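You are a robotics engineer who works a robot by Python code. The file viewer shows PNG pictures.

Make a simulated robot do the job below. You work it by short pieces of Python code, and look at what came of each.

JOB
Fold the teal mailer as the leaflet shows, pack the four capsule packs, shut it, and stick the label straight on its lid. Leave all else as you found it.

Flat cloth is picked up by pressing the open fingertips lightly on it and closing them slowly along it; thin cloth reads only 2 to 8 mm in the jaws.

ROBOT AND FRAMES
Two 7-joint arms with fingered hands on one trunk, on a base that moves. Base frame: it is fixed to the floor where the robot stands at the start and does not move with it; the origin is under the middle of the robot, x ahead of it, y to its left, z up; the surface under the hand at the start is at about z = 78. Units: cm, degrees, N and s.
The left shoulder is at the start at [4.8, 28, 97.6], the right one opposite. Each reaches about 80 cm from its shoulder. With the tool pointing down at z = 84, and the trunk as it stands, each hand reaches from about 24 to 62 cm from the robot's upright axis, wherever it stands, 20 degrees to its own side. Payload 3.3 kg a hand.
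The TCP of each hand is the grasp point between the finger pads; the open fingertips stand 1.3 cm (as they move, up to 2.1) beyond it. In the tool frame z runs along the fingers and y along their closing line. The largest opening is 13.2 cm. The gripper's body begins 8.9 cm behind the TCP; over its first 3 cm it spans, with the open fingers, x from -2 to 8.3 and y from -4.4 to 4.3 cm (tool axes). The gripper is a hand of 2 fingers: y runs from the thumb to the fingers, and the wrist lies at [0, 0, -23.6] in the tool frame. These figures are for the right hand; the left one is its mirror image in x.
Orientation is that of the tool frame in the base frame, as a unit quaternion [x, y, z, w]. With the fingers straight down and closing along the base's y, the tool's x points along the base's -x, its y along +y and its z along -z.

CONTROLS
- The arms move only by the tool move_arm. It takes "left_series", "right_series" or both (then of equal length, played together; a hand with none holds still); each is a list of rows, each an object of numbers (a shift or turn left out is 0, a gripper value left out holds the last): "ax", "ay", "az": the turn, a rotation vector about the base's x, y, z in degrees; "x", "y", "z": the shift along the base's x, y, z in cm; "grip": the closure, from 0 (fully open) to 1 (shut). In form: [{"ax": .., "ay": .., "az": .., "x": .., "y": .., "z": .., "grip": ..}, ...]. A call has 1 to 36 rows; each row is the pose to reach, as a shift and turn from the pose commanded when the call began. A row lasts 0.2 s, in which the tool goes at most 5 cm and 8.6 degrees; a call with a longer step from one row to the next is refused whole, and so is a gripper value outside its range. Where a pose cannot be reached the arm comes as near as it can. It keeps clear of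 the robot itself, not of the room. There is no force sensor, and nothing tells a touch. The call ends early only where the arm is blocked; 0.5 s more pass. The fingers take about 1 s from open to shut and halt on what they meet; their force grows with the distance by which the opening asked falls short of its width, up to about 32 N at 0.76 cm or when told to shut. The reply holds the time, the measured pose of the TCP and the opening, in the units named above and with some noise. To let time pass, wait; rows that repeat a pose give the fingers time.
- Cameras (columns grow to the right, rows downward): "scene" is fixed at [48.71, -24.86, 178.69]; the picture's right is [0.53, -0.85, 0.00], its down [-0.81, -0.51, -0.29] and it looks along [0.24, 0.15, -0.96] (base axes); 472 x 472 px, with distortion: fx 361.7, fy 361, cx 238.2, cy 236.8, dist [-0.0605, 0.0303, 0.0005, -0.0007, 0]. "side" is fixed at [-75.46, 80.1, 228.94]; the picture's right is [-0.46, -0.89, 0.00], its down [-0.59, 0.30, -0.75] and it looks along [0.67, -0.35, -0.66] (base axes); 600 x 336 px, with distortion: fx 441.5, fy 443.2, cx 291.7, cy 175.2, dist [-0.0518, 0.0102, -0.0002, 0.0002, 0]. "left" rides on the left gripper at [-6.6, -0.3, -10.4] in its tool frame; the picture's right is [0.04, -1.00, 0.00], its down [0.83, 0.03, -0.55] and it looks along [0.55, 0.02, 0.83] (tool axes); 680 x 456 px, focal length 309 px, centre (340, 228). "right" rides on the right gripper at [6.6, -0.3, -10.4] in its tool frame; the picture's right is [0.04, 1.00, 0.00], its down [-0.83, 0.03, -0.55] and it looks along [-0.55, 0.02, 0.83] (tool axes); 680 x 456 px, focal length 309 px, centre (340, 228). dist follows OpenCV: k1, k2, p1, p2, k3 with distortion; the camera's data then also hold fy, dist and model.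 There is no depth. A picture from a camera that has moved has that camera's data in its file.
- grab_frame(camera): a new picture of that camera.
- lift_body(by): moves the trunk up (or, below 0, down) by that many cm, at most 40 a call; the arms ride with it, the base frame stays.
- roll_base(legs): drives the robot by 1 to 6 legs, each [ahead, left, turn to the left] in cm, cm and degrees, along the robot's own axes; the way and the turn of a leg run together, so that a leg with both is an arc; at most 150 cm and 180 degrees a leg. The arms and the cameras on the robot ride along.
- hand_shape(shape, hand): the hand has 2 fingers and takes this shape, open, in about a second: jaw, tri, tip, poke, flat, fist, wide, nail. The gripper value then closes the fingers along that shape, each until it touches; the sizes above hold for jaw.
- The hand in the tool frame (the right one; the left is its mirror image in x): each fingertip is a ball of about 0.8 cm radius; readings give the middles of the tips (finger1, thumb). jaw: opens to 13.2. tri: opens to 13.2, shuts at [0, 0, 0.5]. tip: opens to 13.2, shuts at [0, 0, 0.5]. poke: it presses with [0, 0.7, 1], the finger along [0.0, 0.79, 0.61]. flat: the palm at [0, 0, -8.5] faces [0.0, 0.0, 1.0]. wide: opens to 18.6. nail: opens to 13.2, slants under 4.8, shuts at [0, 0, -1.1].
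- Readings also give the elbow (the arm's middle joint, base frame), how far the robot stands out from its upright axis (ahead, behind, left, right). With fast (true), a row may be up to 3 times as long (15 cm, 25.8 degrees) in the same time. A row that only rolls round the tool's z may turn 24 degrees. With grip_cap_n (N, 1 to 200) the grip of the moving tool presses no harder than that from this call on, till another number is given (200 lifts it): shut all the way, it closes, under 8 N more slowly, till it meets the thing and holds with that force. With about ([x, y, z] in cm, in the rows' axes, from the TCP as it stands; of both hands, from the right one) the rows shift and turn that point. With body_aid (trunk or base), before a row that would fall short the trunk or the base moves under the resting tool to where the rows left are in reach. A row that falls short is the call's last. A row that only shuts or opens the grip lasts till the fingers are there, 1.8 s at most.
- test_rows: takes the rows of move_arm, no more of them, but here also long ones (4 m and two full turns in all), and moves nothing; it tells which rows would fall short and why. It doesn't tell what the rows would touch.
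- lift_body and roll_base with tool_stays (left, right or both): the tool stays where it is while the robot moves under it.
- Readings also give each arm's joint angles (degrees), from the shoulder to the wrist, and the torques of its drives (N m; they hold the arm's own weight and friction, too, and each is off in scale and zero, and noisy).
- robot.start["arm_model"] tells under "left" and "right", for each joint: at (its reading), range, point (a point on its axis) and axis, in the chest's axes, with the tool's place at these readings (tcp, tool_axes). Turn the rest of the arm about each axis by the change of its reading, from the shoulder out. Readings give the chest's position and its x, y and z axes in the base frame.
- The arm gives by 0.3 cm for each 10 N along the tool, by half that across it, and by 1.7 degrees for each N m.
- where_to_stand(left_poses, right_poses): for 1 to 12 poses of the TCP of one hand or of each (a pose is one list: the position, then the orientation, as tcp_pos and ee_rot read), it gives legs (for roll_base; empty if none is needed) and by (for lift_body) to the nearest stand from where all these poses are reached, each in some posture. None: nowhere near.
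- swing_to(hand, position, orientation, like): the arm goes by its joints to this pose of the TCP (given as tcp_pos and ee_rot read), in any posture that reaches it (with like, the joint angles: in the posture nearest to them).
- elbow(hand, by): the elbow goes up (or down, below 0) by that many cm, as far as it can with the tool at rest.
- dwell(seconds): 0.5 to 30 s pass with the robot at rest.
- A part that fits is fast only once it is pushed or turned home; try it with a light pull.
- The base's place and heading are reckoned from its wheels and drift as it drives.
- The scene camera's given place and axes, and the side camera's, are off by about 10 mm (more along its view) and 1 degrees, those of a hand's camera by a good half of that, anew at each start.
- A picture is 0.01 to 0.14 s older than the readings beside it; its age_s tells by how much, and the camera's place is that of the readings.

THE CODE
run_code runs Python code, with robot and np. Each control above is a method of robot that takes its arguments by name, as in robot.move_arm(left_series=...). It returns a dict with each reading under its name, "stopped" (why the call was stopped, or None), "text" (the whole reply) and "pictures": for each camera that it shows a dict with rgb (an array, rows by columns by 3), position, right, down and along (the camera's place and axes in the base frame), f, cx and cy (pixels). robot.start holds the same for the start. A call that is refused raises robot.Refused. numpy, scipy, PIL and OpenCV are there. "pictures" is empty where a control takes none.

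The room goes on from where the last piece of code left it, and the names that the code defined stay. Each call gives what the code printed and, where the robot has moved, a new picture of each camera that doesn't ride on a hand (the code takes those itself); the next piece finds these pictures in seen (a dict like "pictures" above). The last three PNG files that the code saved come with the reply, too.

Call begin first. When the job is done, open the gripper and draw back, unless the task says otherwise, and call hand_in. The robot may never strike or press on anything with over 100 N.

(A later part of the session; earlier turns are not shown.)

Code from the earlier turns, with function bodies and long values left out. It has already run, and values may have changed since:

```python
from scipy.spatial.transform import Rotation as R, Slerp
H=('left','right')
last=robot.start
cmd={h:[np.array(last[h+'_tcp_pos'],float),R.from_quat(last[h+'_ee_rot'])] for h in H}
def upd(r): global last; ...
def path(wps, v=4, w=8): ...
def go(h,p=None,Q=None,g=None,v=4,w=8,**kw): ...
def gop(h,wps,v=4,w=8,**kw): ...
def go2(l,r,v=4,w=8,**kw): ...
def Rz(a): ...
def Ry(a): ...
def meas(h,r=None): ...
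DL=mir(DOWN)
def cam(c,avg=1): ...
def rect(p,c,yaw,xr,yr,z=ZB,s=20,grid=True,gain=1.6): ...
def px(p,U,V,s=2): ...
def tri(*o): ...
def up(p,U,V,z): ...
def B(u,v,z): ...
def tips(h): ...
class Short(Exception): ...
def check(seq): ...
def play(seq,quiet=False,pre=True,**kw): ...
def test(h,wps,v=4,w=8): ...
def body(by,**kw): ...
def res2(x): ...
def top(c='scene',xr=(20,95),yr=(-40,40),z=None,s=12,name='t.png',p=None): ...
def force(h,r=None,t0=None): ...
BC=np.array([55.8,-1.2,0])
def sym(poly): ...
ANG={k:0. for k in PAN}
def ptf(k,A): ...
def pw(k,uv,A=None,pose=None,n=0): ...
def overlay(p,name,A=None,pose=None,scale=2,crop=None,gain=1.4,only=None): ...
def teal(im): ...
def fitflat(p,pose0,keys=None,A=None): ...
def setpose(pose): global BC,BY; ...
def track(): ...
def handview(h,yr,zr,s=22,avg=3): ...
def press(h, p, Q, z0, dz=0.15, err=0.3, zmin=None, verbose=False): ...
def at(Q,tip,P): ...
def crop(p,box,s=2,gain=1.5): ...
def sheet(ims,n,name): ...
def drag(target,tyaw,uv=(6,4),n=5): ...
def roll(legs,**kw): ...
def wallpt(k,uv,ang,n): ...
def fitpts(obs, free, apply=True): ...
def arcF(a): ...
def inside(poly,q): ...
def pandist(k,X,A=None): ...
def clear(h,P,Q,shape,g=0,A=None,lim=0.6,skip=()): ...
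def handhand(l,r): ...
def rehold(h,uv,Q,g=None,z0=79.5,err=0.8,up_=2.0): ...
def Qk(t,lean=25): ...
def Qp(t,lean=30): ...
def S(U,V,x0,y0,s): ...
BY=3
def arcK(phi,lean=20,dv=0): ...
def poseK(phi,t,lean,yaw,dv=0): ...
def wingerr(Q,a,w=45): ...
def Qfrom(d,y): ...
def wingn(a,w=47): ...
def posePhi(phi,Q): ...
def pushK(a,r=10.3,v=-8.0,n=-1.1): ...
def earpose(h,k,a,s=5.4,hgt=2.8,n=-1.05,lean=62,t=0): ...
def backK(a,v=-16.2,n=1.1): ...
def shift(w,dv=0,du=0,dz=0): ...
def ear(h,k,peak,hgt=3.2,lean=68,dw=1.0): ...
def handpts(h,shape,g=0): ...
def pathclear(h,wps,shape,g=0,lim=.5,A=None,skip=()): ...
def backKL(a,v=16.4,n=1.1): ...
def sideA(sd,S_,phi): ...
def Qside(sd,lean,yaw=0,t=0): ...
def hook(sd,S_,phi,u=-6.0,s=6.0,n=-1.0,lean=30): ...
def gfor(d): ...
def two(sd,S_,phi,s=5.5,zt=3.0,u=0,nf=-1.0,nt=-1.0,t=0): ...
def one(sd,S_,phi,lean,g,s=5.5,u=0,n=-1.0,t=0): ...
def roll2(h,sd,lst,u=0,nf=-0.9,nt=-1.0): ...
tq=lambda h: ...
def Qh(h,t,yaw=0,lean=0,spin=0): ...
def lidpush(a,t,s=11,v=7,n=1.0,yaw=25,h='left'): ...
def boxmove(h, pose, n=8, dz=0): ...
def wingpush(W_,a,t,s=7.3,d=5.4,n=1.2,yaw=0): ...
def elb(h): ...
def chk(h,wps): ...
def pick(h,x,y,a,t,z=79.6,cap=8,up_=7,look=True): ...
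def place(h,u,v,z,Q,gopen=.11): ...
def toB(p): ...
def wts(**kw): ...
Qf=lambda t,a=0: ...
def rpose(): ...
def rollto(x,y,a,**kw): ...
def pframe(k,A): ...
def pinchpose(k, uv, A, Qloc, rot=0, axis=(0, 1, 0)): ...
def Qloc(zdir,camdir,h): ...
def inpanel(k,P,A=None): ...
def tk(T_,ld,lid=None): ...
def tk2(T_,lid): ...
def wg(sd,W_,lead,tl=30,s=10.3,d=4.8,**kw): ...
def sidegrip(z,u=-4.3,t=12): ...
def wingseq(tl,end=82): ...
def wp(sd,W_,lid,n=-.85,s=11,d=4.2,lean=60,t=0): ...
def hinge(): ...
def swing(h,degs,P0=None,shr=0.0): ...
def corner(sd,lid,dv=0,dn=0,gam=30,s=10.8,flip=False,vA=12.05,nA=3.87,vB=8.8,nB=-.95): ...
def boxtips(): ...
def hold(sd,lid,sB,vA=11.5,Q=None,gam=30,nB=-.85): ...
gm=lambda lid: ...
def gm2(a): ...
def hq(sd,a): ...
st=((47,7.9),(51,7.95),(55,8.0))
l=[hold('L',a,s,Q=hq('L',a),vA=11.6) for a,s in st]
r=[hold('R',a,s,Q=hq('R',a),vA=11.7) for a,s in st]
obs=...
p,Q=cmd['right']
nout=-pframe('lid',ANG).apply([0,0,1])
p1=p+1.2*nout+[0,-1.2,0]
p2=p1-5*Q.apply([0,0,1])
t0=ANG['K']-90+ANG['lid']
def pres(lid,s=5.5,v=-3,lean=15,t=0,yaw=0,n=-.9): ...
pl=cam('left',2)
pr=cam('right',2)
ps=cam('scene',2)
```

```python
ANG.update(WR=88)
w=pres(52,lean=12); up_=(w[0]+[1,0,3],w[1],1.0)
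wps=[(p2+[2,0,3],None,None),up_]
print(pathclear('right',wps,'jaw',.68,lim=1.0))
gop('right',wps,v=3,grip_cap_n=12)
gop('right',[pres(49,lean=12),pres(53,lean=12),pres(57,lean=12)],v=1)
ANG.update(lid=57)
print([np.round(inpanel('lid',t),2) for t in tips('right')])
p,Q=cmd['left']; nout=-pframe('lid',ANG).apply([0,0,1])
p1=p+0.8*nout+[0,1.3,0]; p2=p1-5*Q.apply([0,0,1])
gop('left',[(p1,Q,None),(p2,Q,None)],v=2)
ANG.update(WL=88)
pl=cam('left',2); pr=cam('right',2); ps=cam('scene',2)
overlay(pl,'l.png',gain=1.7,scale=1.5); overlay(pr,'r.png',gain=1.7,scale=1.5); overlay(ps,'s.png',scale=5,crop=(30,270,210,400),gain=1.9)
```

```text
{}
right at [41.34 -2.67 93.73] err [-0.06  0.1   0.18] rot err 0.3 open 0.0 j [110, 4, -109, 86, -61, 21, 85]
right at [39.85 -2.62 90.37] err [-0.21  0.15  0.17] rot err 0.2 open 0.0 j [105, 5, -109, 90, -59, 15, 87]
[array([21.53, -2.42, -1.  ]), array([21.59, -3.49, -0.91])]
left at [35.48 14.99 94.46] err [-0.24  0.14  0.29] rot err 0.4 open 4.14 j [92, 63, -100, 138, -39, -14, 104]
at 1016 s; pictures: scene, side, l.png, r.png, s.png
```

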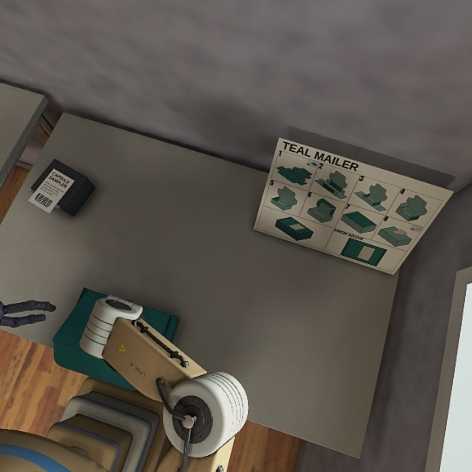

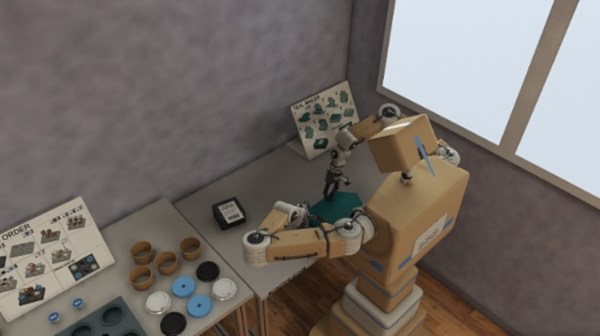

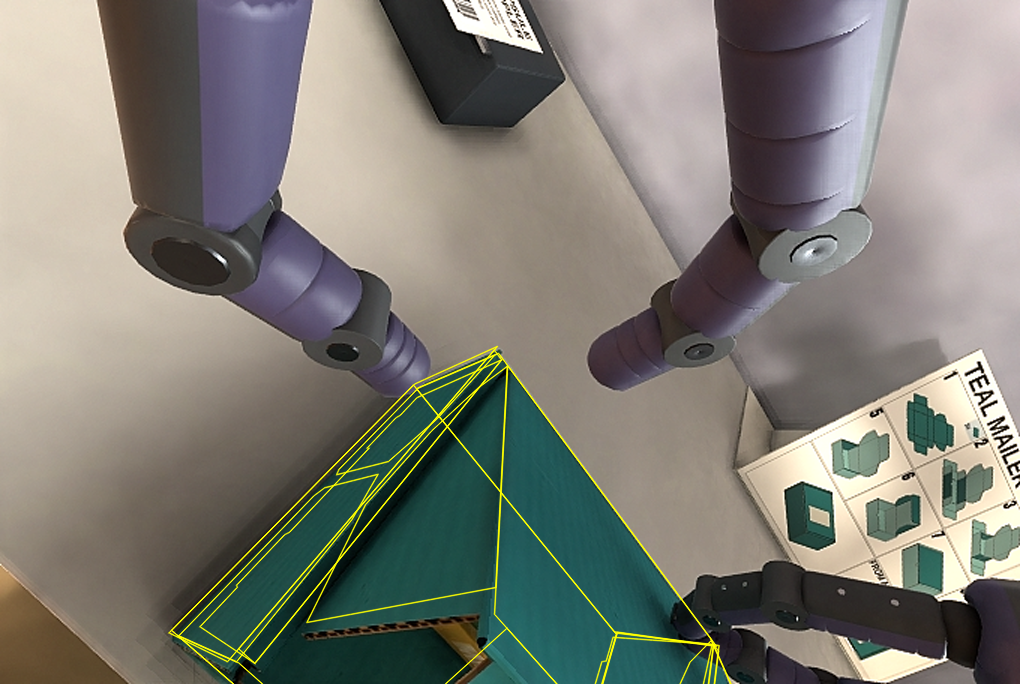

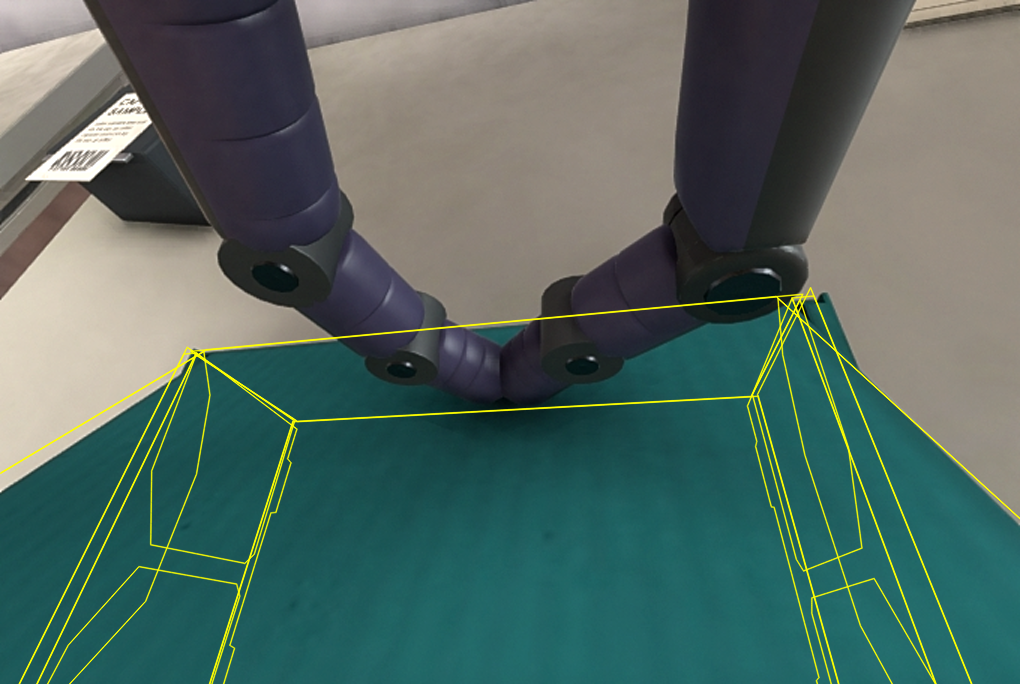

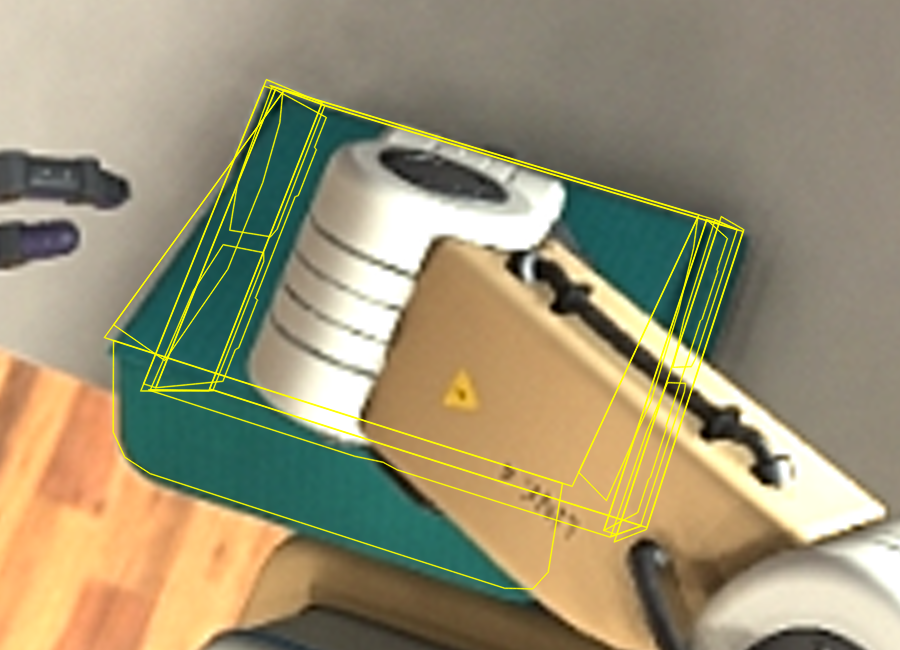

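```python
go('left',cmd['left'][0]+[0,4,3],v=3)
X=rpose(); print(X)
pr0=meas('right')
rollto(X[0]-9,X[1],X[2],tool_stays='right')
print(meas('right')[0]-pr0[0], cmd['right'][0], cmd['left'][0])
Qv=Rz(-60)*Ry(-35)*DL
for p_,Qv in (((28,24,98),Rz(-60)*Ry(-35)*DL),((28,24,98),Rz(-45)*Ry(-35)*DL),((28,22,100),Rz(-38)*Ry(-25)*DL)):
    print(chk('left',[(p_,Qv,None)]))
```

```text
left at [35.38 18.94 97.43] err [-0.34  0.09  0.26] rot err 0.3 open 4.14 j [97, 72, -97, 139, -44, -3, 103]
[ 1.25 -0.37  0.1 ]
robot [-7.7  -0.04] -0.1999999999999993 None
[ 0.45 -0.12  0.  ] [40.43 -2.79 90.25] [26.73 18.76 97.31]
True
True
True
at 1019 s; pictures: scene, side
```

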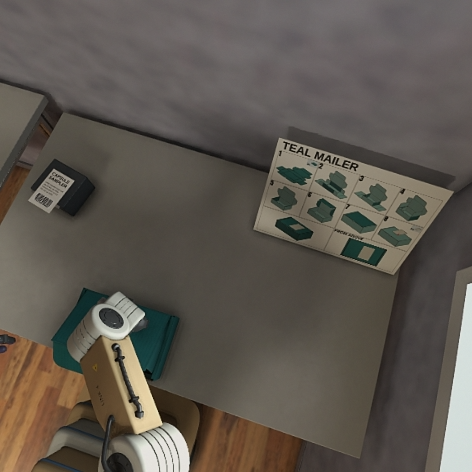

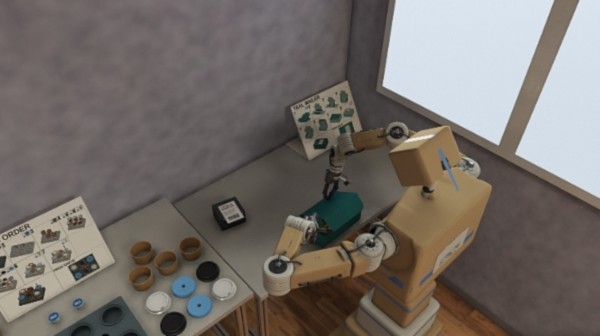

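```python
Qv=Rz(-55)*Ry(-40)*DL
go('left',(25,20,93),Qv,g=0.3,v=3)
pl=cam('left',2); pr=cam('right',2); ps=cam('scene',2)
ANG.update(lid=60)
overlay(pl,'l.png',gain=1.7,scale=2); overlay(pr,'r.png',gain=1.7,scale=1.5); overlay(ps,'s.png',scale=5,crop=(30,270,210,400),gain=1.9)
print(elb('right'),elb('left'))
```

```text
left at [25.   19.98 93.12] err [-0.   -0.02  0.12] rot err 0.3 open 8.92 j [97, 72, -103, 145, -44, -15, 10]
[ 23.3 -22.3 123.8] [  6.7  54.9 119.3]
at 1022 s; pictures: scene, side, l.png, r.png, s.png
```

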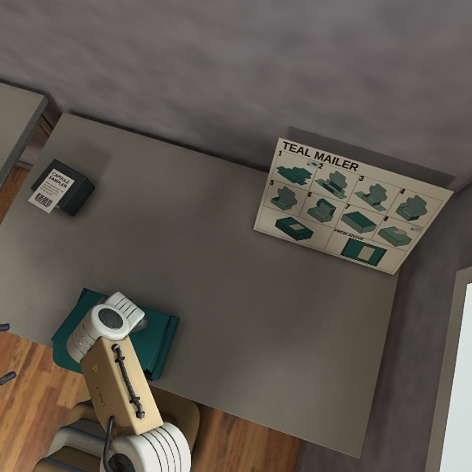

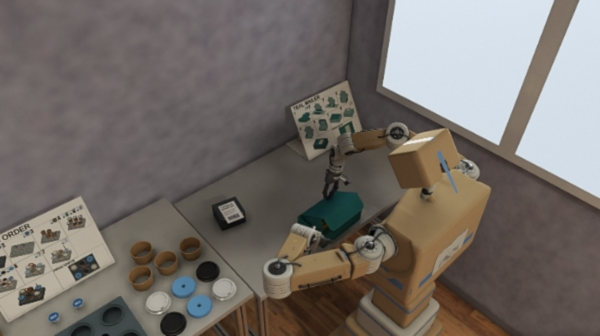

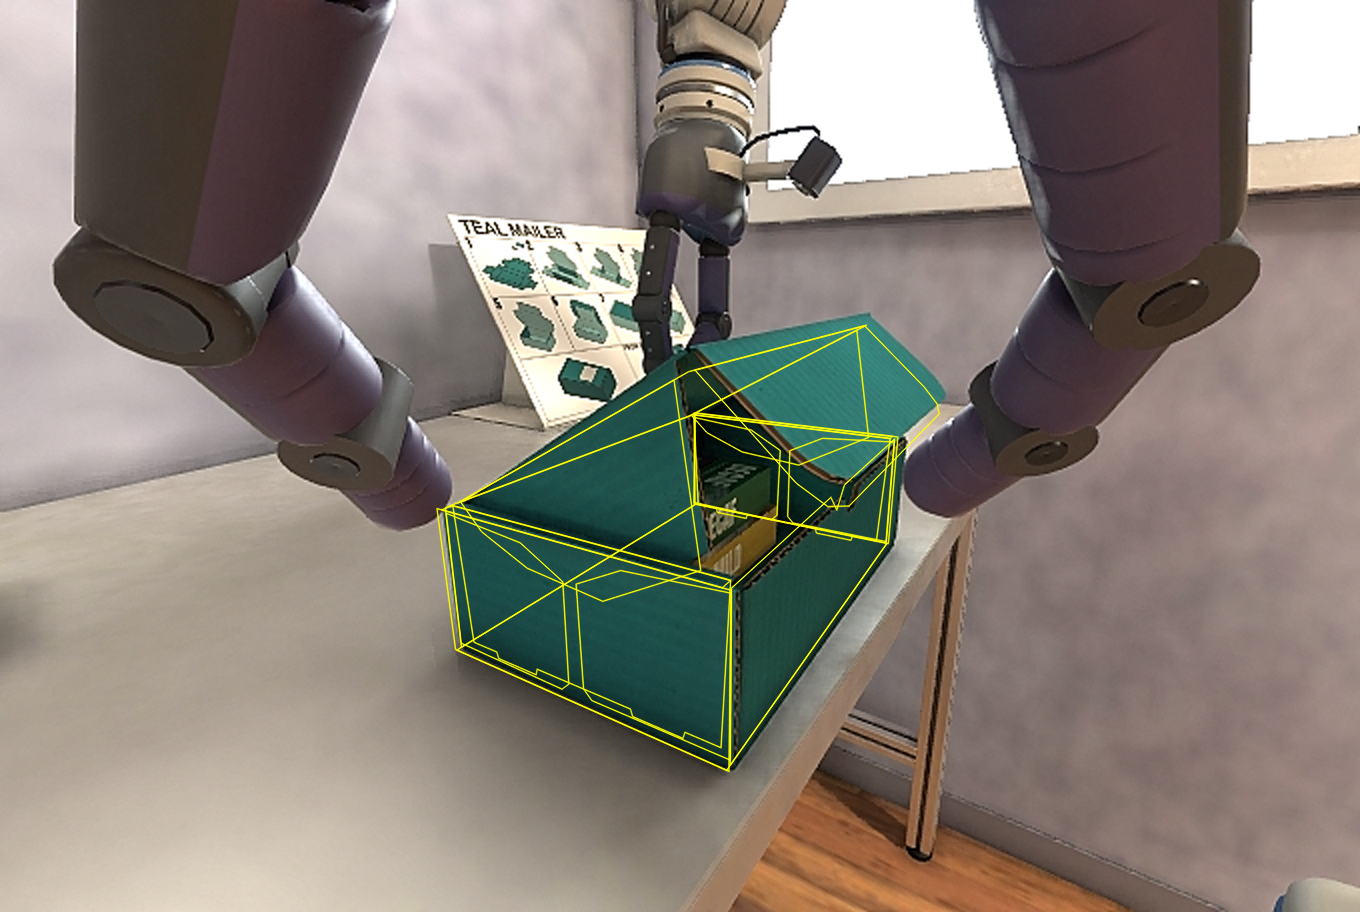

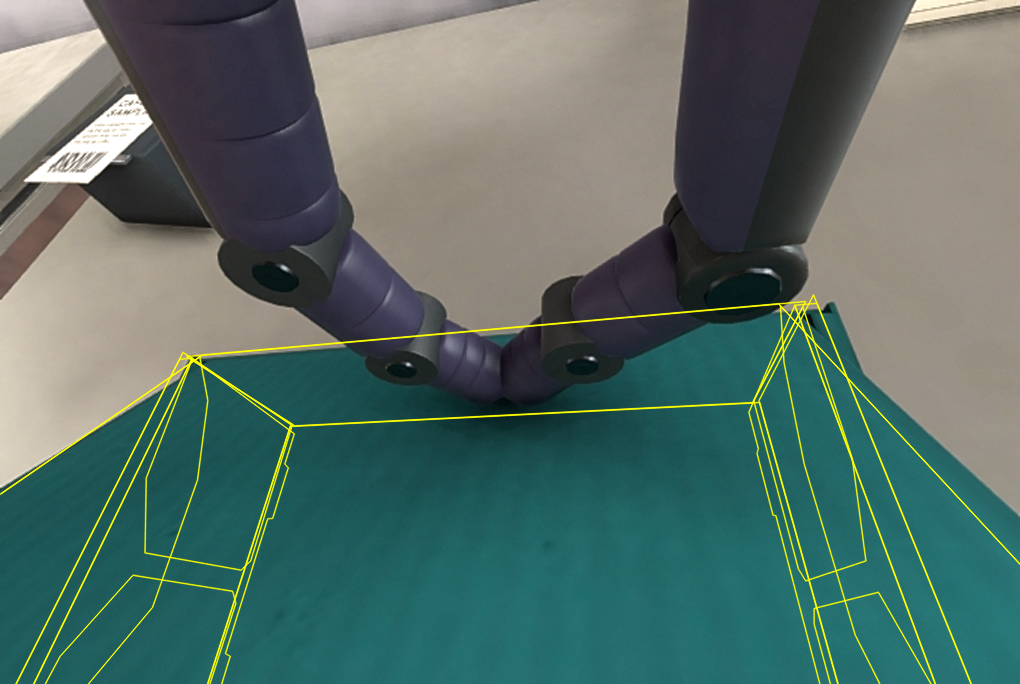

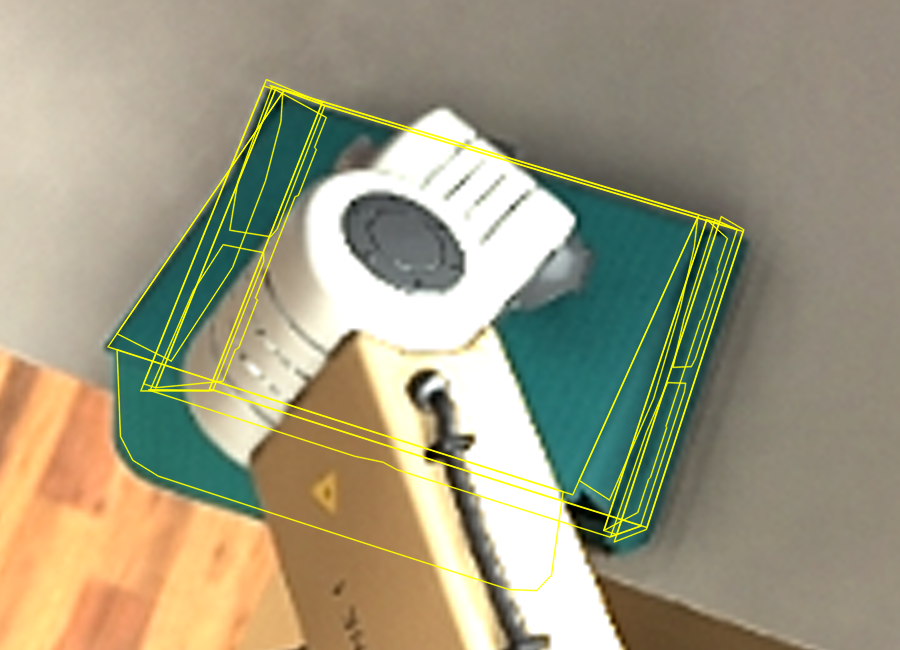

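```python
obs=[(pl,'lid',(31.1,11.2),686,351),(pl,'lid',(31.1,-11.2),868,317),(pl,'SL',(8,20.15),441,510),(pl,'SL',(-8,20.15),730,580),(pl,'SL',(-8,12.3),727,768),(pl,'SL',(8,12.3),458,649),
 (pl,'F',(-15.65,12),741,586),(pl,'F',(-15.65,-12),905,441),(pl,'T',(38.3,8.8),845,485),(pl,'T',(38.3,-8.8),944,396),(pr,'SR',(8,-20.15),831,301,1.5)]
fitpts(obs,['x','y','a','lid','F','T'],apply=True)
print([np.round(inpanel('lid',t),2) for t in tips('right')])
def bxy(P): return np.round(Rz(-BY).apply(P-BC),2)
for lid,T in ((ANG['lid'],ANG['T']),(57,90),(57,110),(60,108),(63,106),(66,104),(70,100)):
    A=dict(ANG,lid=lid,T=T); print(lid,T,'crease',bxy(pw('T',(31.1,0),A)[0]),'tip',bxy(pw('T',(38.3,0),A)[0]),'Ftop',bxy(pw('F',(-15.65,0),A)[0]))
overlay(pl,'l.png',gain=1.7,scale=3,crop=(200,140,500,400))
```

```text
{'x': 36.31, 'y': -0.06, 'a': 0.76, 'lid': 57.44, 'F': 87.56, 'T': 71.56} res [ 2.4 -1.4  0.5  0.6 -0.9  2.2 -0.3 -3.9 -0.8  0.1 -1.4  1.9  0.4 -1.3 -0.1  0.5 -0.7  1.   0.8 -2.2  0.3  0.1]
[array([20.91, -2.23, -1.3 ]), array([20.95, -3.29, -1.23])]
57.44434595955612 71.56479738687243 crease [-5.32  0.   94.06] tip [-10.83   0.    89.43] Ftop [-8.23  0.   85.92]
57 90 crease [-5.25 -0.   94.16] tip [-9.07 -0.   88.06] Ftop [-8.23  0.   85.92]
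57 110 crease [-5.25 -0.   94.16] tip [-6.75 -0.   87.12] Ftop [-8.23  0.   85.92]
60 108 crease [-5.66  0.   93.47] tip [-7.04  0.   86.4 ] Ftop [-8.23  0.   85.92]
63 106 crease [-6.03  0.   92.76] tip [-7.28 -0.   85.67] Ftop [-8.23  0.   85.92]
66 104 crease [-6.37 -0.   92.03] tip [-7.49  0.   84.92] Ftop [-8.23  0.   85.92]
70 100 crease [-6.75  0.   91.03] tip [-7.88 -0.   83.91] Ftop [-8.23  0.   85.92]
at 1022 s; pictures: l.png
```

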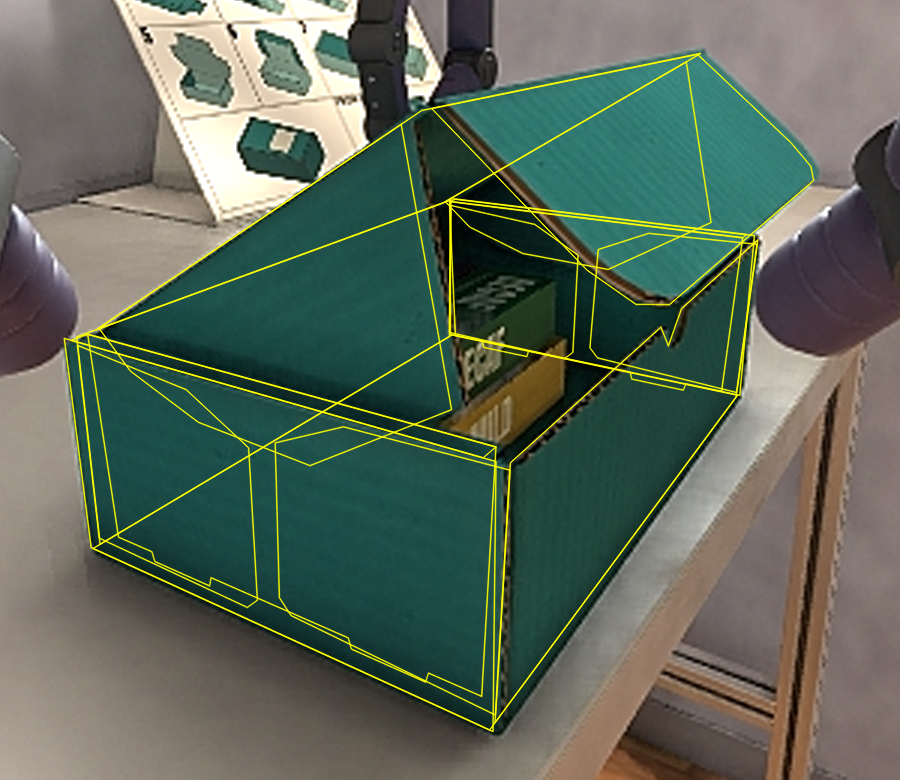

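```python
def psh(lid,T,Q,d=4.0,v=1.0,n=-.9):
    return (pw('T',(31.1+d,v),dict(ANG,lid=lid,T=T),n=n)[0]-Q.apply([0,0,.5]),Q,None)
for lean,yaw,t in ((15,0,30),(25,0,30),(20,-10,35),(30,0,25),(35,0,30)):
    Q=Qside('L',lean,yaw,t)
    wps=[((22,12,94),Q,None),psh(57.4,60,Q),psh(57.4,90,Q),psh(57.4,112,Q),psh(70,103,Q,d=3.3)]
    print(lean,yaw,t,chk('left',wps),clear('left',wps[3][0],Q,'jaw',1,A=dict(ANG,T=112),lim=.6),clear('left',wps[4][0],Q,'jaw',1,A=dict(ANG,lid=70,T=103),lim=.9),handhand((wps[3][0],Q,'jaw',1),(*cmd['right'],'jaw',1)))
```

```text
15 0 30 left hand would fall short: row 1, 2, 3, 4, 5, 6, 7, 8, 9, 10, 11, 12, 13, 14 (row 1: joint 4 at its end (1 is at the shoulder); short by 1.2 cm and 7.0 degrees; another posture of the arm reaches the last pose; with body_aid the  {'T:thmid': 0.6, 'T:thdist': 0.3, 'T:thdistTIP': -0.1, 'T:f1dist': 0.6, 'T:f1distTIP': 0.0} {'F:thdistTIP': 0.9, 'T:thmid': 0.5, 'T:thdist': 0.3, 'T:thdistTIP': -0.1, 'T:f1mid': 0.8, 'T:f1dist': 0.5, 'T:f1distTIP': 0.0} (7.3, 'f1prox', 'cam')
25 0 30 left hand would fall short: row 1, 2, 3, 4, 5, 6, 7, 8, 9, 10, 11, 12 (row 1: joint 4 at its end (1 is at the shoulder); short by 1.4 cm and 8.0 degrees; another posture of the arm reaches the last pose; with body_aid the robot lo {'T:thmid': 0.3, 'T:thdist': 0.2, 'T:thdistTIP': -0.2, 'T:f1distTIP': 0.1} {'F:thdistTIP': 0.8, 'T:thmid': 0.3, 'T:thdist': 0.1, 'T:thdistTIP': -0.2, 'T:f1dist': 0.7, 'T:f1distTIP': 0.1} (7.7, 'f1prox', 'cam')
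20 -10 35 left hand would fall short: row 1, 2, 3, 4, 5, 6, 7, 8, 9, 10 (row 1: joint 4 at its end (1 is at the shoulder); short by 1.7 cm and 7.0 degrees; another posture of the arm reaches the last pose; with body_aid the robot looks for  {'T:thmid': 0.1, 'T:thdist': 0.0, 'T:thdistTIP': -0.3, 'T:f1distTIP': 0.2} {'F:thdistTIP': 0.9, 'T:thprox': 0.7, 'T:thmid': 0.1, 'T:thdist': -0.0, 'T:thdistTIP': -0.3, 'T:f1dist': 0.9, 'T:f1distTIP': 0.2} (8.4, 'f1prox', 'cam')
30 0 25 left hand would fall short: row 1, 2, 3, 4, 5, 6, 7, 8, 9, 10 (row 1: joint 4 at its end (1 is at the shoulder); short by 1.2 cm and 7.0 degrees; another posture of the arm reaches the last pose; with body_aid the robot looks for  {'T:thmid': 0.1, 'T:thdist': 0.1, 'T:thdistTIP': -0.2, 'T:f1distTIP': 0.1} {'F:thdistTIP': 0.7, 'T:thprox': 0.7, 'T:thmid': 0.1, 'T:thdist': 0.0, 'T:thdistTIP': -0.2, 'T:f1dist': 0.6, 'T:f1distTIP': 0.1} (7.5, 'f1prox', 'cam')
35 0 30 left hand would fall short: row 1, 2, 3, 4, 5, 6, 7, 8, 9 (row 1: joint 4 at its end (1 is at the shoulder); short by 1.4 cm and 8.0 degrees; another posture of the arm reaches the last pose; with body_aid the robot looks for a pl {'T:thmid': 0.1, 'T:thdist': -0.0, 'T:thdistTIP': -0.3, 'T:f1distTIP': 0.2} {'F:thdistTIP': 0.7, 'T:thprox': 0.6, 'T:thmid': 0.0, 'T:thdist': -0.0, 'T:thdistTIP': -0.3, 'T:f1dist': 0.7, 'T:f1distTIP': 0.2} (8.2, 'f1prox', 'cam')
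at 1022 s; pictures: scene, side
```

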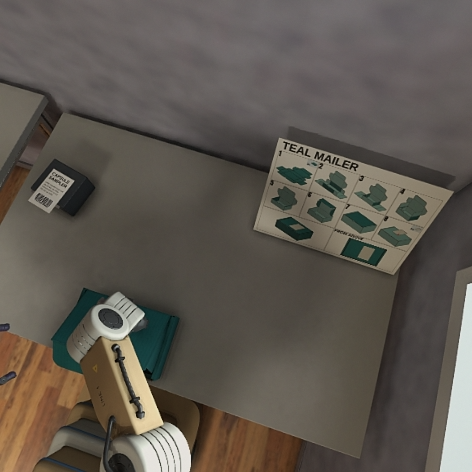

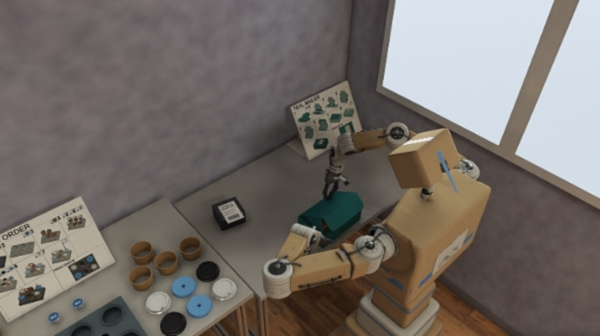

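```python
Qc=cmd['left'][1]
for lean,yaw,t in ((20,10,30),(20,15,30),(25,15,25)):
    Q=Qside('L',lean,yaw,t)
    wps=[((24.5,10,95),Qc,1.0),((24,3,95),Q,None),psh(57.4,60,Q),psh(57.4,90,Q),psh(57.4,112,Q),psh(70,103,Q,d=3.3)]
    print(lean,yaw,t,chk('left',wps),pathclear('left',wps[:3],'jaw',.3,lim=1.5),clear('left',wps[4][0],Q,'jaw',1,A=dict(ANG,T=112),lim=.6),clear('left',wps[5][0],Q,'jaw',1,A=dict(ANG,lid=70,T=103),lim=.9),handhand((wps[4][0],Q,'jaw',1),(*cmd['right'],'jaw',1)))
```

```text
20 10 30 left hand would fall short: row 1, 2, 3, 4, 5, 6, 7, 8, 9, 10, 11, 12, 13, 14, 15 (row 1: joint 4 at its end (1 is at the shoulder); short by 3.4 cm and 0.0 degrees; another posture of the arm reaches the last pose; with body_aid  {'T:thdistTIP': -0.5, 'T:thmid': 1.1, 'T:thdist': 0.4} {'T:thdist': 0.5, 'T:thdistTIP': -0.1, 'T:f1dist': 0.4, 'T:f1distTIP': -0.0} {'F:thdistTIP': 0.8, 'T:thmid': 0.8, 'T:thdist': 0.5, 'T:thdistTIP': -0.1, 'T:f1mid': 0.6, 'T:f1dist': 0.4, 'T:f1distTIP': -0.0} (7.0, 'f1prox', 'cam')
20 15 30 left hand would fall short: row 1, 2, 3, 4, 5, 6, 7, 8, 9, 10, 11, 12, 13, 14, 15 (row 1: joint 4 at its end (1 is at the shoulder); short by 3.4 cm and 0.0 degrees; another posture of the arm reaches the last pose; with body_aid  {'T:thdistTIP': -0.2, 'T:thmid': 1.5, 'T:thdist': 0.7} {'T:thdistTIP': -0.0, 'T:f1mid': 0.6, 'T:f1dist': 0.3, 'T:f1distTIP': -0.1} {'F:thdistTIP': 0.8, 'T:thdist': 0.6, 'T:thdistTIP': -0.0, 'T:f1mid': 0.5, 'T:f1dist': 0.3, 'T:f1distTIP': -0.1} (6.8, 'f1prox', 'cam')
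25 15 25 left hand would fall short: row 1, 2, 3, 4, 5, 6, 7, 8, 9, 10, 11, 12, 13, 14, 15 (row 1: joint 4 at its end (1 is at the shoulder); short by 3.4 cm and 0.0 degrees; another posture of the arm reaches the last pose; with body_aid  {'T:thdistTIP': -0.7, 'T:thmid': 0.9, 'T:thdist': 0.2} {'T:thdist': 0.5, 'T:thdistTIP': -0.1, 'T:f1mid': 0.5, 'T:f1dist': 0.3, 'T:f1distTIP': -0.1} {'F:thdistTIP': 0.8, 'T:thmid': 0.8, 'T:thdist': 0.5, 'T:thdistTIP': -0.0, 'T:f1mid': 0.4, 'T:f1dist': 0.3, 'T:f1distTIP': -0.1} (6.7, 'f1prox', 'cam')
at 1022 s; pictures: scene, side
```

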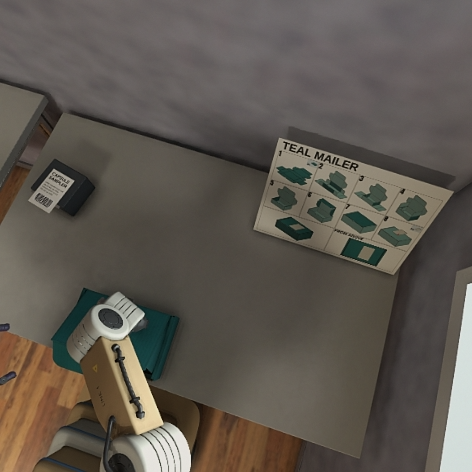

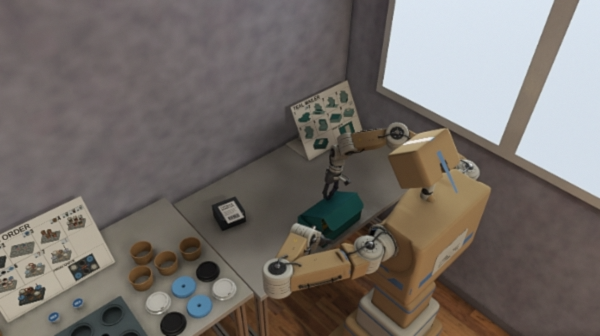

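```python
Q=Qside('L',20,12,28)
pre=[((27,21,94),Qside('L',15,30,15),1.0),((26,12,97),Qside('L',12,15,12),None),((25,2,96),Qside('L',15,12,20),None),psh(57.4,55,Q)]
wps=pre+[psh(57.4,90,Q),psh(57.4,112,Q),psh(70,103,Q,d=3.3)]
print(chk('left',wps),pathclear('left',pre[:1],'jaw',.3,lim=1.5),pathclear('left',pre,'jaw',1,lim=1.5))
```

```text
left hand would fall short: row 1, 2, 3, 4, 5, 6, 7, 8, 9, 10, 11, 12, 13, 14, 15, 16, 17, 18, 19, 20, 21, 22 (row 1: joint 4 at its end (1 is at the shoulder); short by 0.2 cm and 8.0 degrees; another posture of the arm reaches t {} {'T:thdistTIP': 1.0, 'T:f1distTIP': 1.2}
at 1022 s; pictures: scene, side
```

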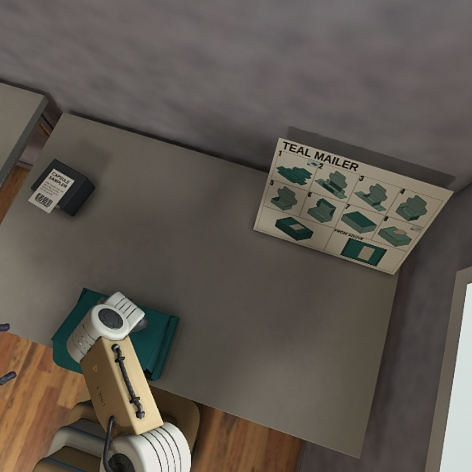

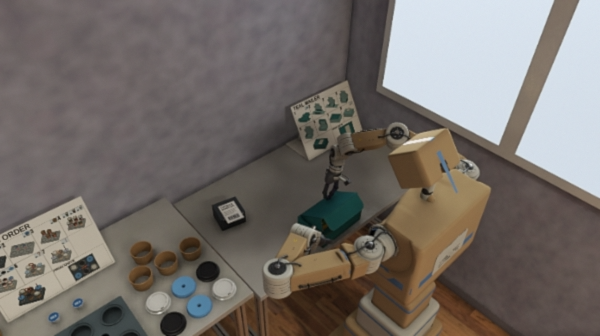

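```python
print(chk('left',[((29,21,93),Qc,None)]))
go('left',(29,21,93),Qc,g=1.0,v=2,grip_cap_n=12)
print([k for k in last.keys()]); 
print(check(path({'left':wps},4,8)))
```

```text
True
left at [28.93 20.94 93.17] err [-0.07 -0.06  0.17] rot err 0.4 open 6.46 j [97, 70, -102, 135, -44, -9, 6]
['stopped', 'text', 'clock', 'left_tcp_pos', 'left_ee_rot', 'left_opening', 'left_shape', 'left_fingertips', 'left_joint angles', 'left_joint torques', 'left_elbow', 'right_tcp_pos', 'right_ee_rot', 'right_opening', 'right_shape', 'right_fingertips', 'right_joint angles', 'right_joint torques', 'right_elbow', "left joints allow a turn about the tool's z of", 'trunk travel left (down, up)', 'robot x, y, heading', 'stands out', 'chest position', 'chest axes', 'pictures']
(True, 'every row is in reach')
at 1024 s; pictures: scene, side
```

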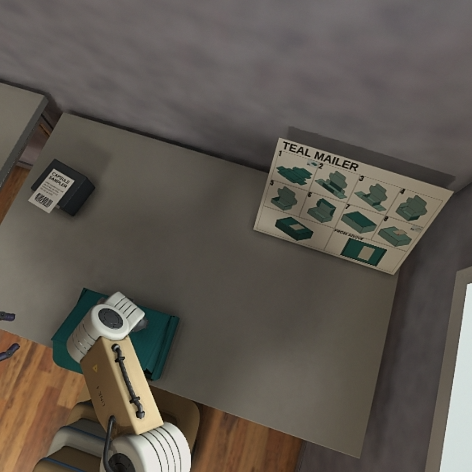

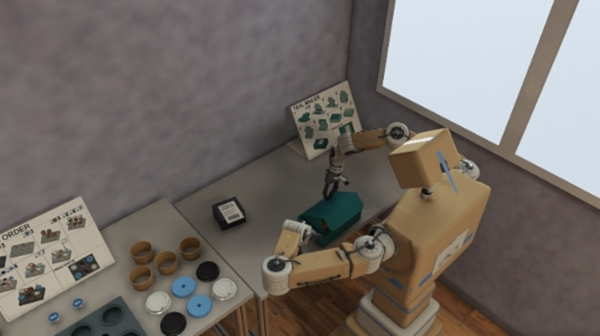

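```python
upd(robot.dwell(seconds=2.5)); print(last['left_opening'])
gop('left',pre,v=3)
print(tips('left'),tips('right'))
pl=cam('left',2); pr=cam('right',2)
overlay(pl,'l.png',gain=1.7,scale=1.5); overlay(pr,'r.png',gain=1.7,scale=1.5)
```

```text
0.0
left at [26.61  0.8  93.91] err [-0.09 -0.13  0.19] rot err 0.4 open 0.0 j [129, -12, -116, 128, -54, -22, 145]
[[26.89  0.16 93.61]
 [26.79  1.25 93.39]] [[40.23 -2.31 89.97]
 [40.17 -3.37 89.92]]
at 1033 s; pictures: scene, side, l.png, r.png
```

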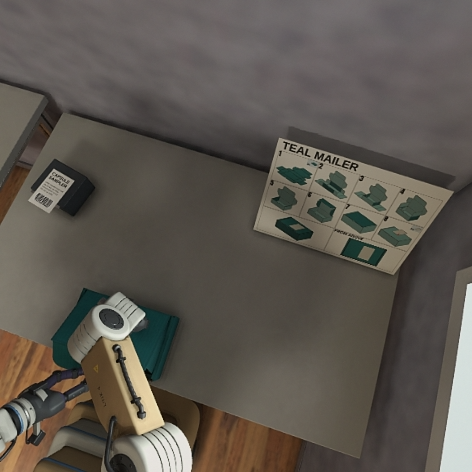

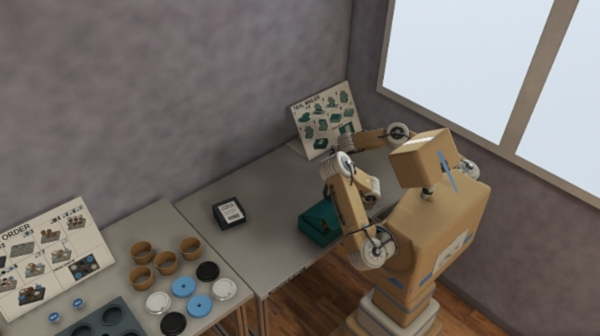

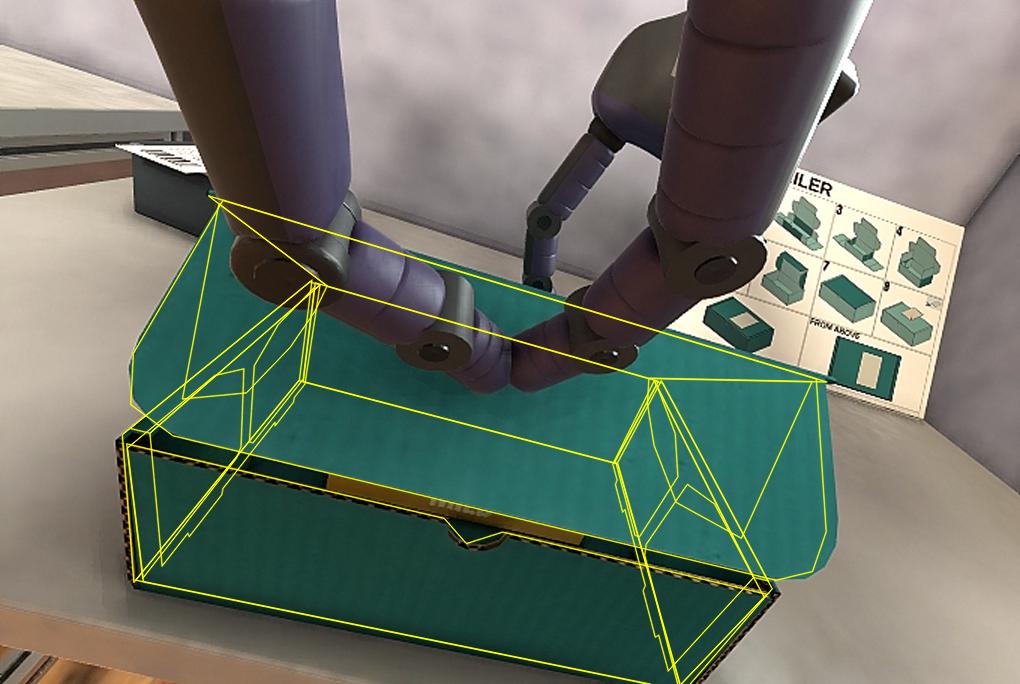

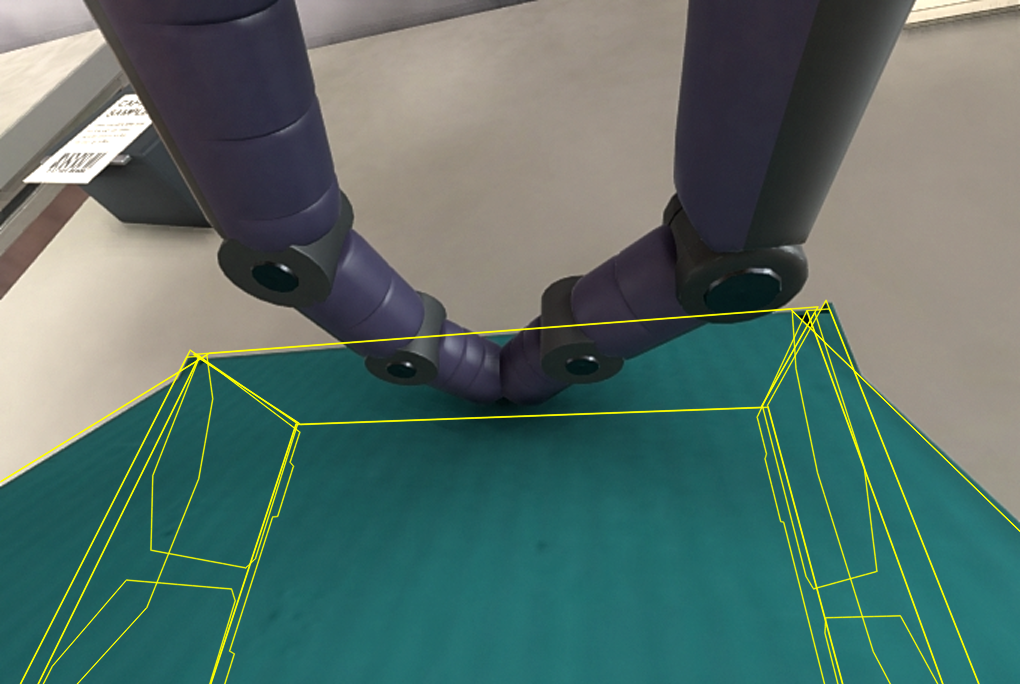

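```python
wps=[psh(57.4,T,Q,d=d) for T,d in ((62,5),(72,5),(80,4.85),(88,4.65),(95,4.45),(101,4.3))]
gop('left',wps,v=1)
ANG.update(T=101)
print([np.round(inpanel('T',t),2) for t in tips('left')],[np.round(inpanel('lid',t),2) for t in tips('right')])
pl=cam('left',2); pr=cam('right',2)
overlay(pl,'l.png',gain=1.7,scale=2); overlay(pr,'r.png',gain=1.7,scale=1.5)
```

```text
left at [28.11  1.06 90.95] err [-0.27  0.11  0.17] rot err 0.4 open 0.0 j [120, -11, -120, 123, -55, -27, 138]
[array([35.21,  0.59, -1.24]), array([35.44,  1.68, -1.24])] [array([21.08, -2.3 , -1.36]), array([21.12, -3.36, -1.29])]
at 1035 s; pictures: scene, side, l.png, r.png
```

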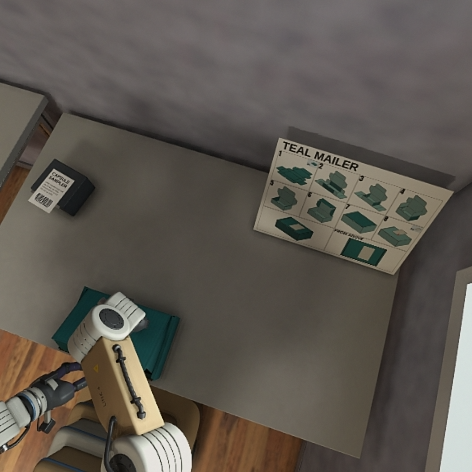

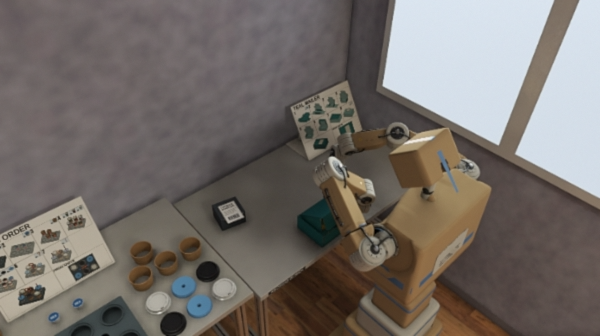

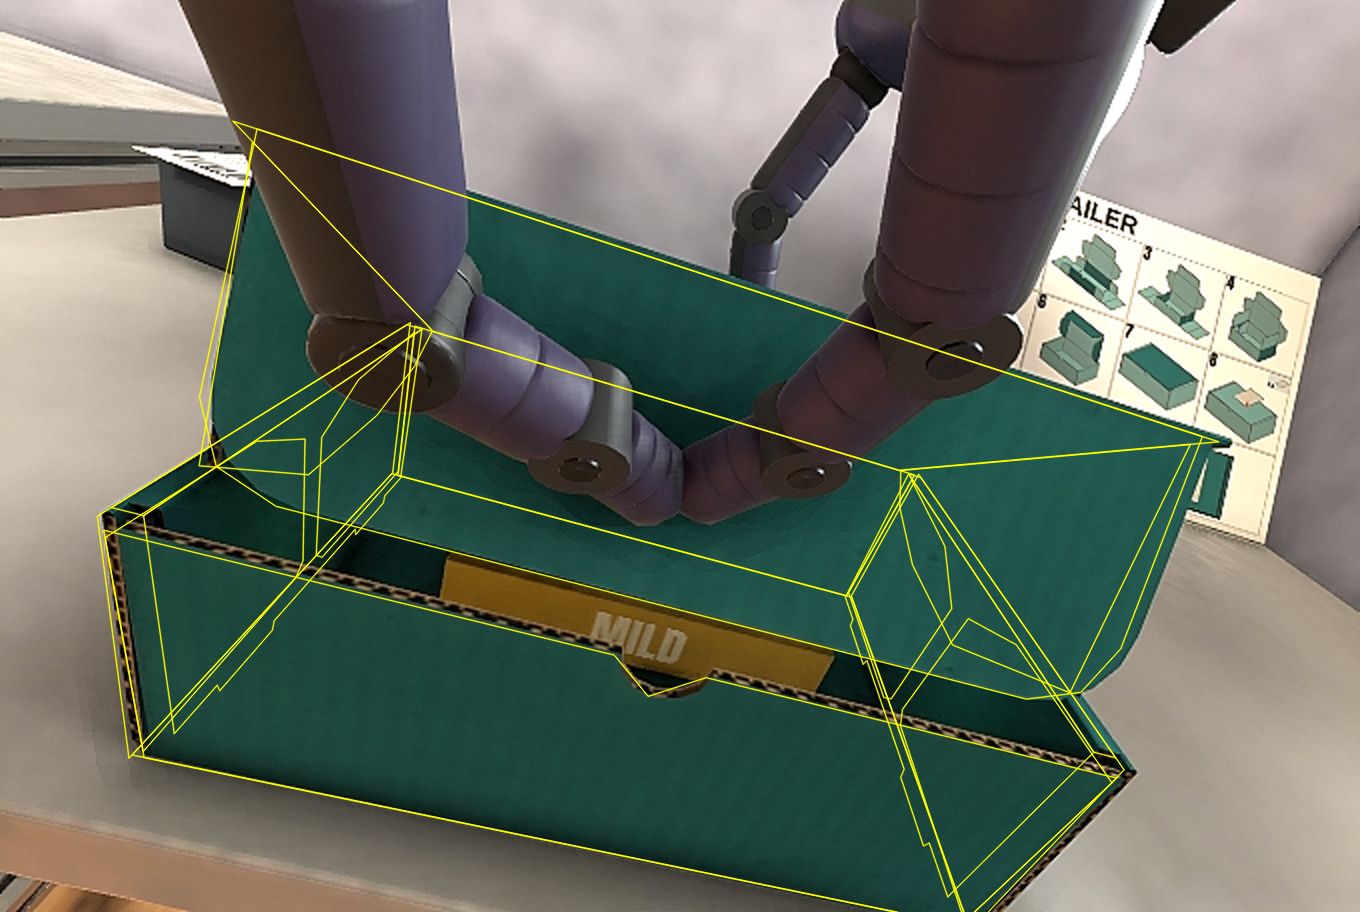

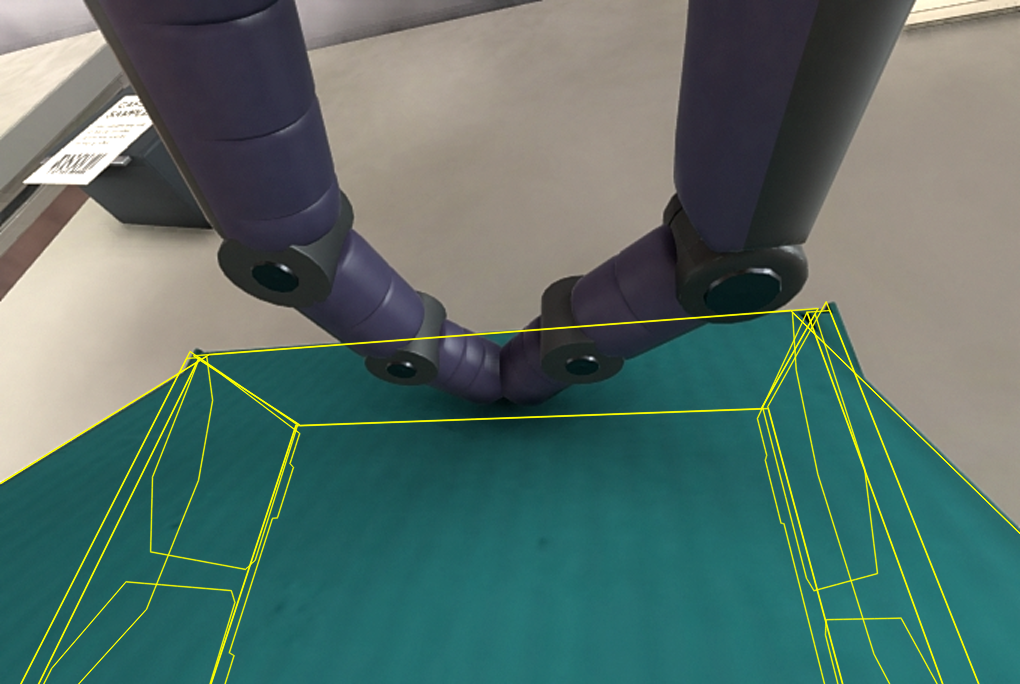

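```python
PR0=cmd['right'][0].copy(); QR0=cmd['right'][1]; L0=57.4
def rpress(lid):
    ax=Rz(BY).apply([0,-1,0]); c=hinge(); t=QR0.apply([0,0,.5])
    return (c+R.from_rotvec(np.radians(lid-L0)*ax).apply(PR0+t-c)-t,QR0,None)
st=((57.4,106,4.1),(57.4,111,3.9),(60,110.5,3.8),(62.5,109.5,3.7),(65,108,3.6))
l=[psh(a,T,Q,d=d,n=-1.0) for a,T,d in st]; r=[rpress(a) for a,T,d in st]
print(np.round([w[0] for w in l],2),np.round([w[0] for w in r],2))
go2(l,r,v=1)
ANG.update(T=108,lid=65)
print([np.round(inpanel('T',t),2) for t in tips('left')],[np.round(inpanel('lid',t),2) for t in tips('right')])
pl=cam('left',2); pr=cam('right',2)
overlay(pl,'l.png',gain=1.7,scale=2); overlay(pr,'r.png',gain=1.7,scale=1.5)
```

```text
[[28.67  0.96 90.81]
 [29.03  0.96 90.84]
 [28.83  0.96 90.28]
 [28.63  0.96 89.74]
 [28.41  0.96 89.21]] [[40.43 -2.79 90.25]
 [40.43 -2.79 90.25]
 [40.26 -2.79 90.08]
 [40.11 -2.79 89.91]
 [39.96 -2.8  89.73]]
left at [28.26  0.86 89.3 ] err [-0.15 -0.1   0.09] rot err 0.4 open 0.0 j [115, -10, -119, 122, -58, -29, 137]
right at [39.92 -2.9  89.92] err [-0.04 -0.1   0.19] rot err 0.4 open 0.0 j [105, -6, -118, 57, -59, 31, 69]
[array([34.51,  0.38, -1.16]), array([34.74,  1.48, -1.22])] [array([20.97, -2.36, -1.46]), array([21.02, -3.42, -1.39])]
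at 1036 s; pictures: scene, side, l.png, r.png
```

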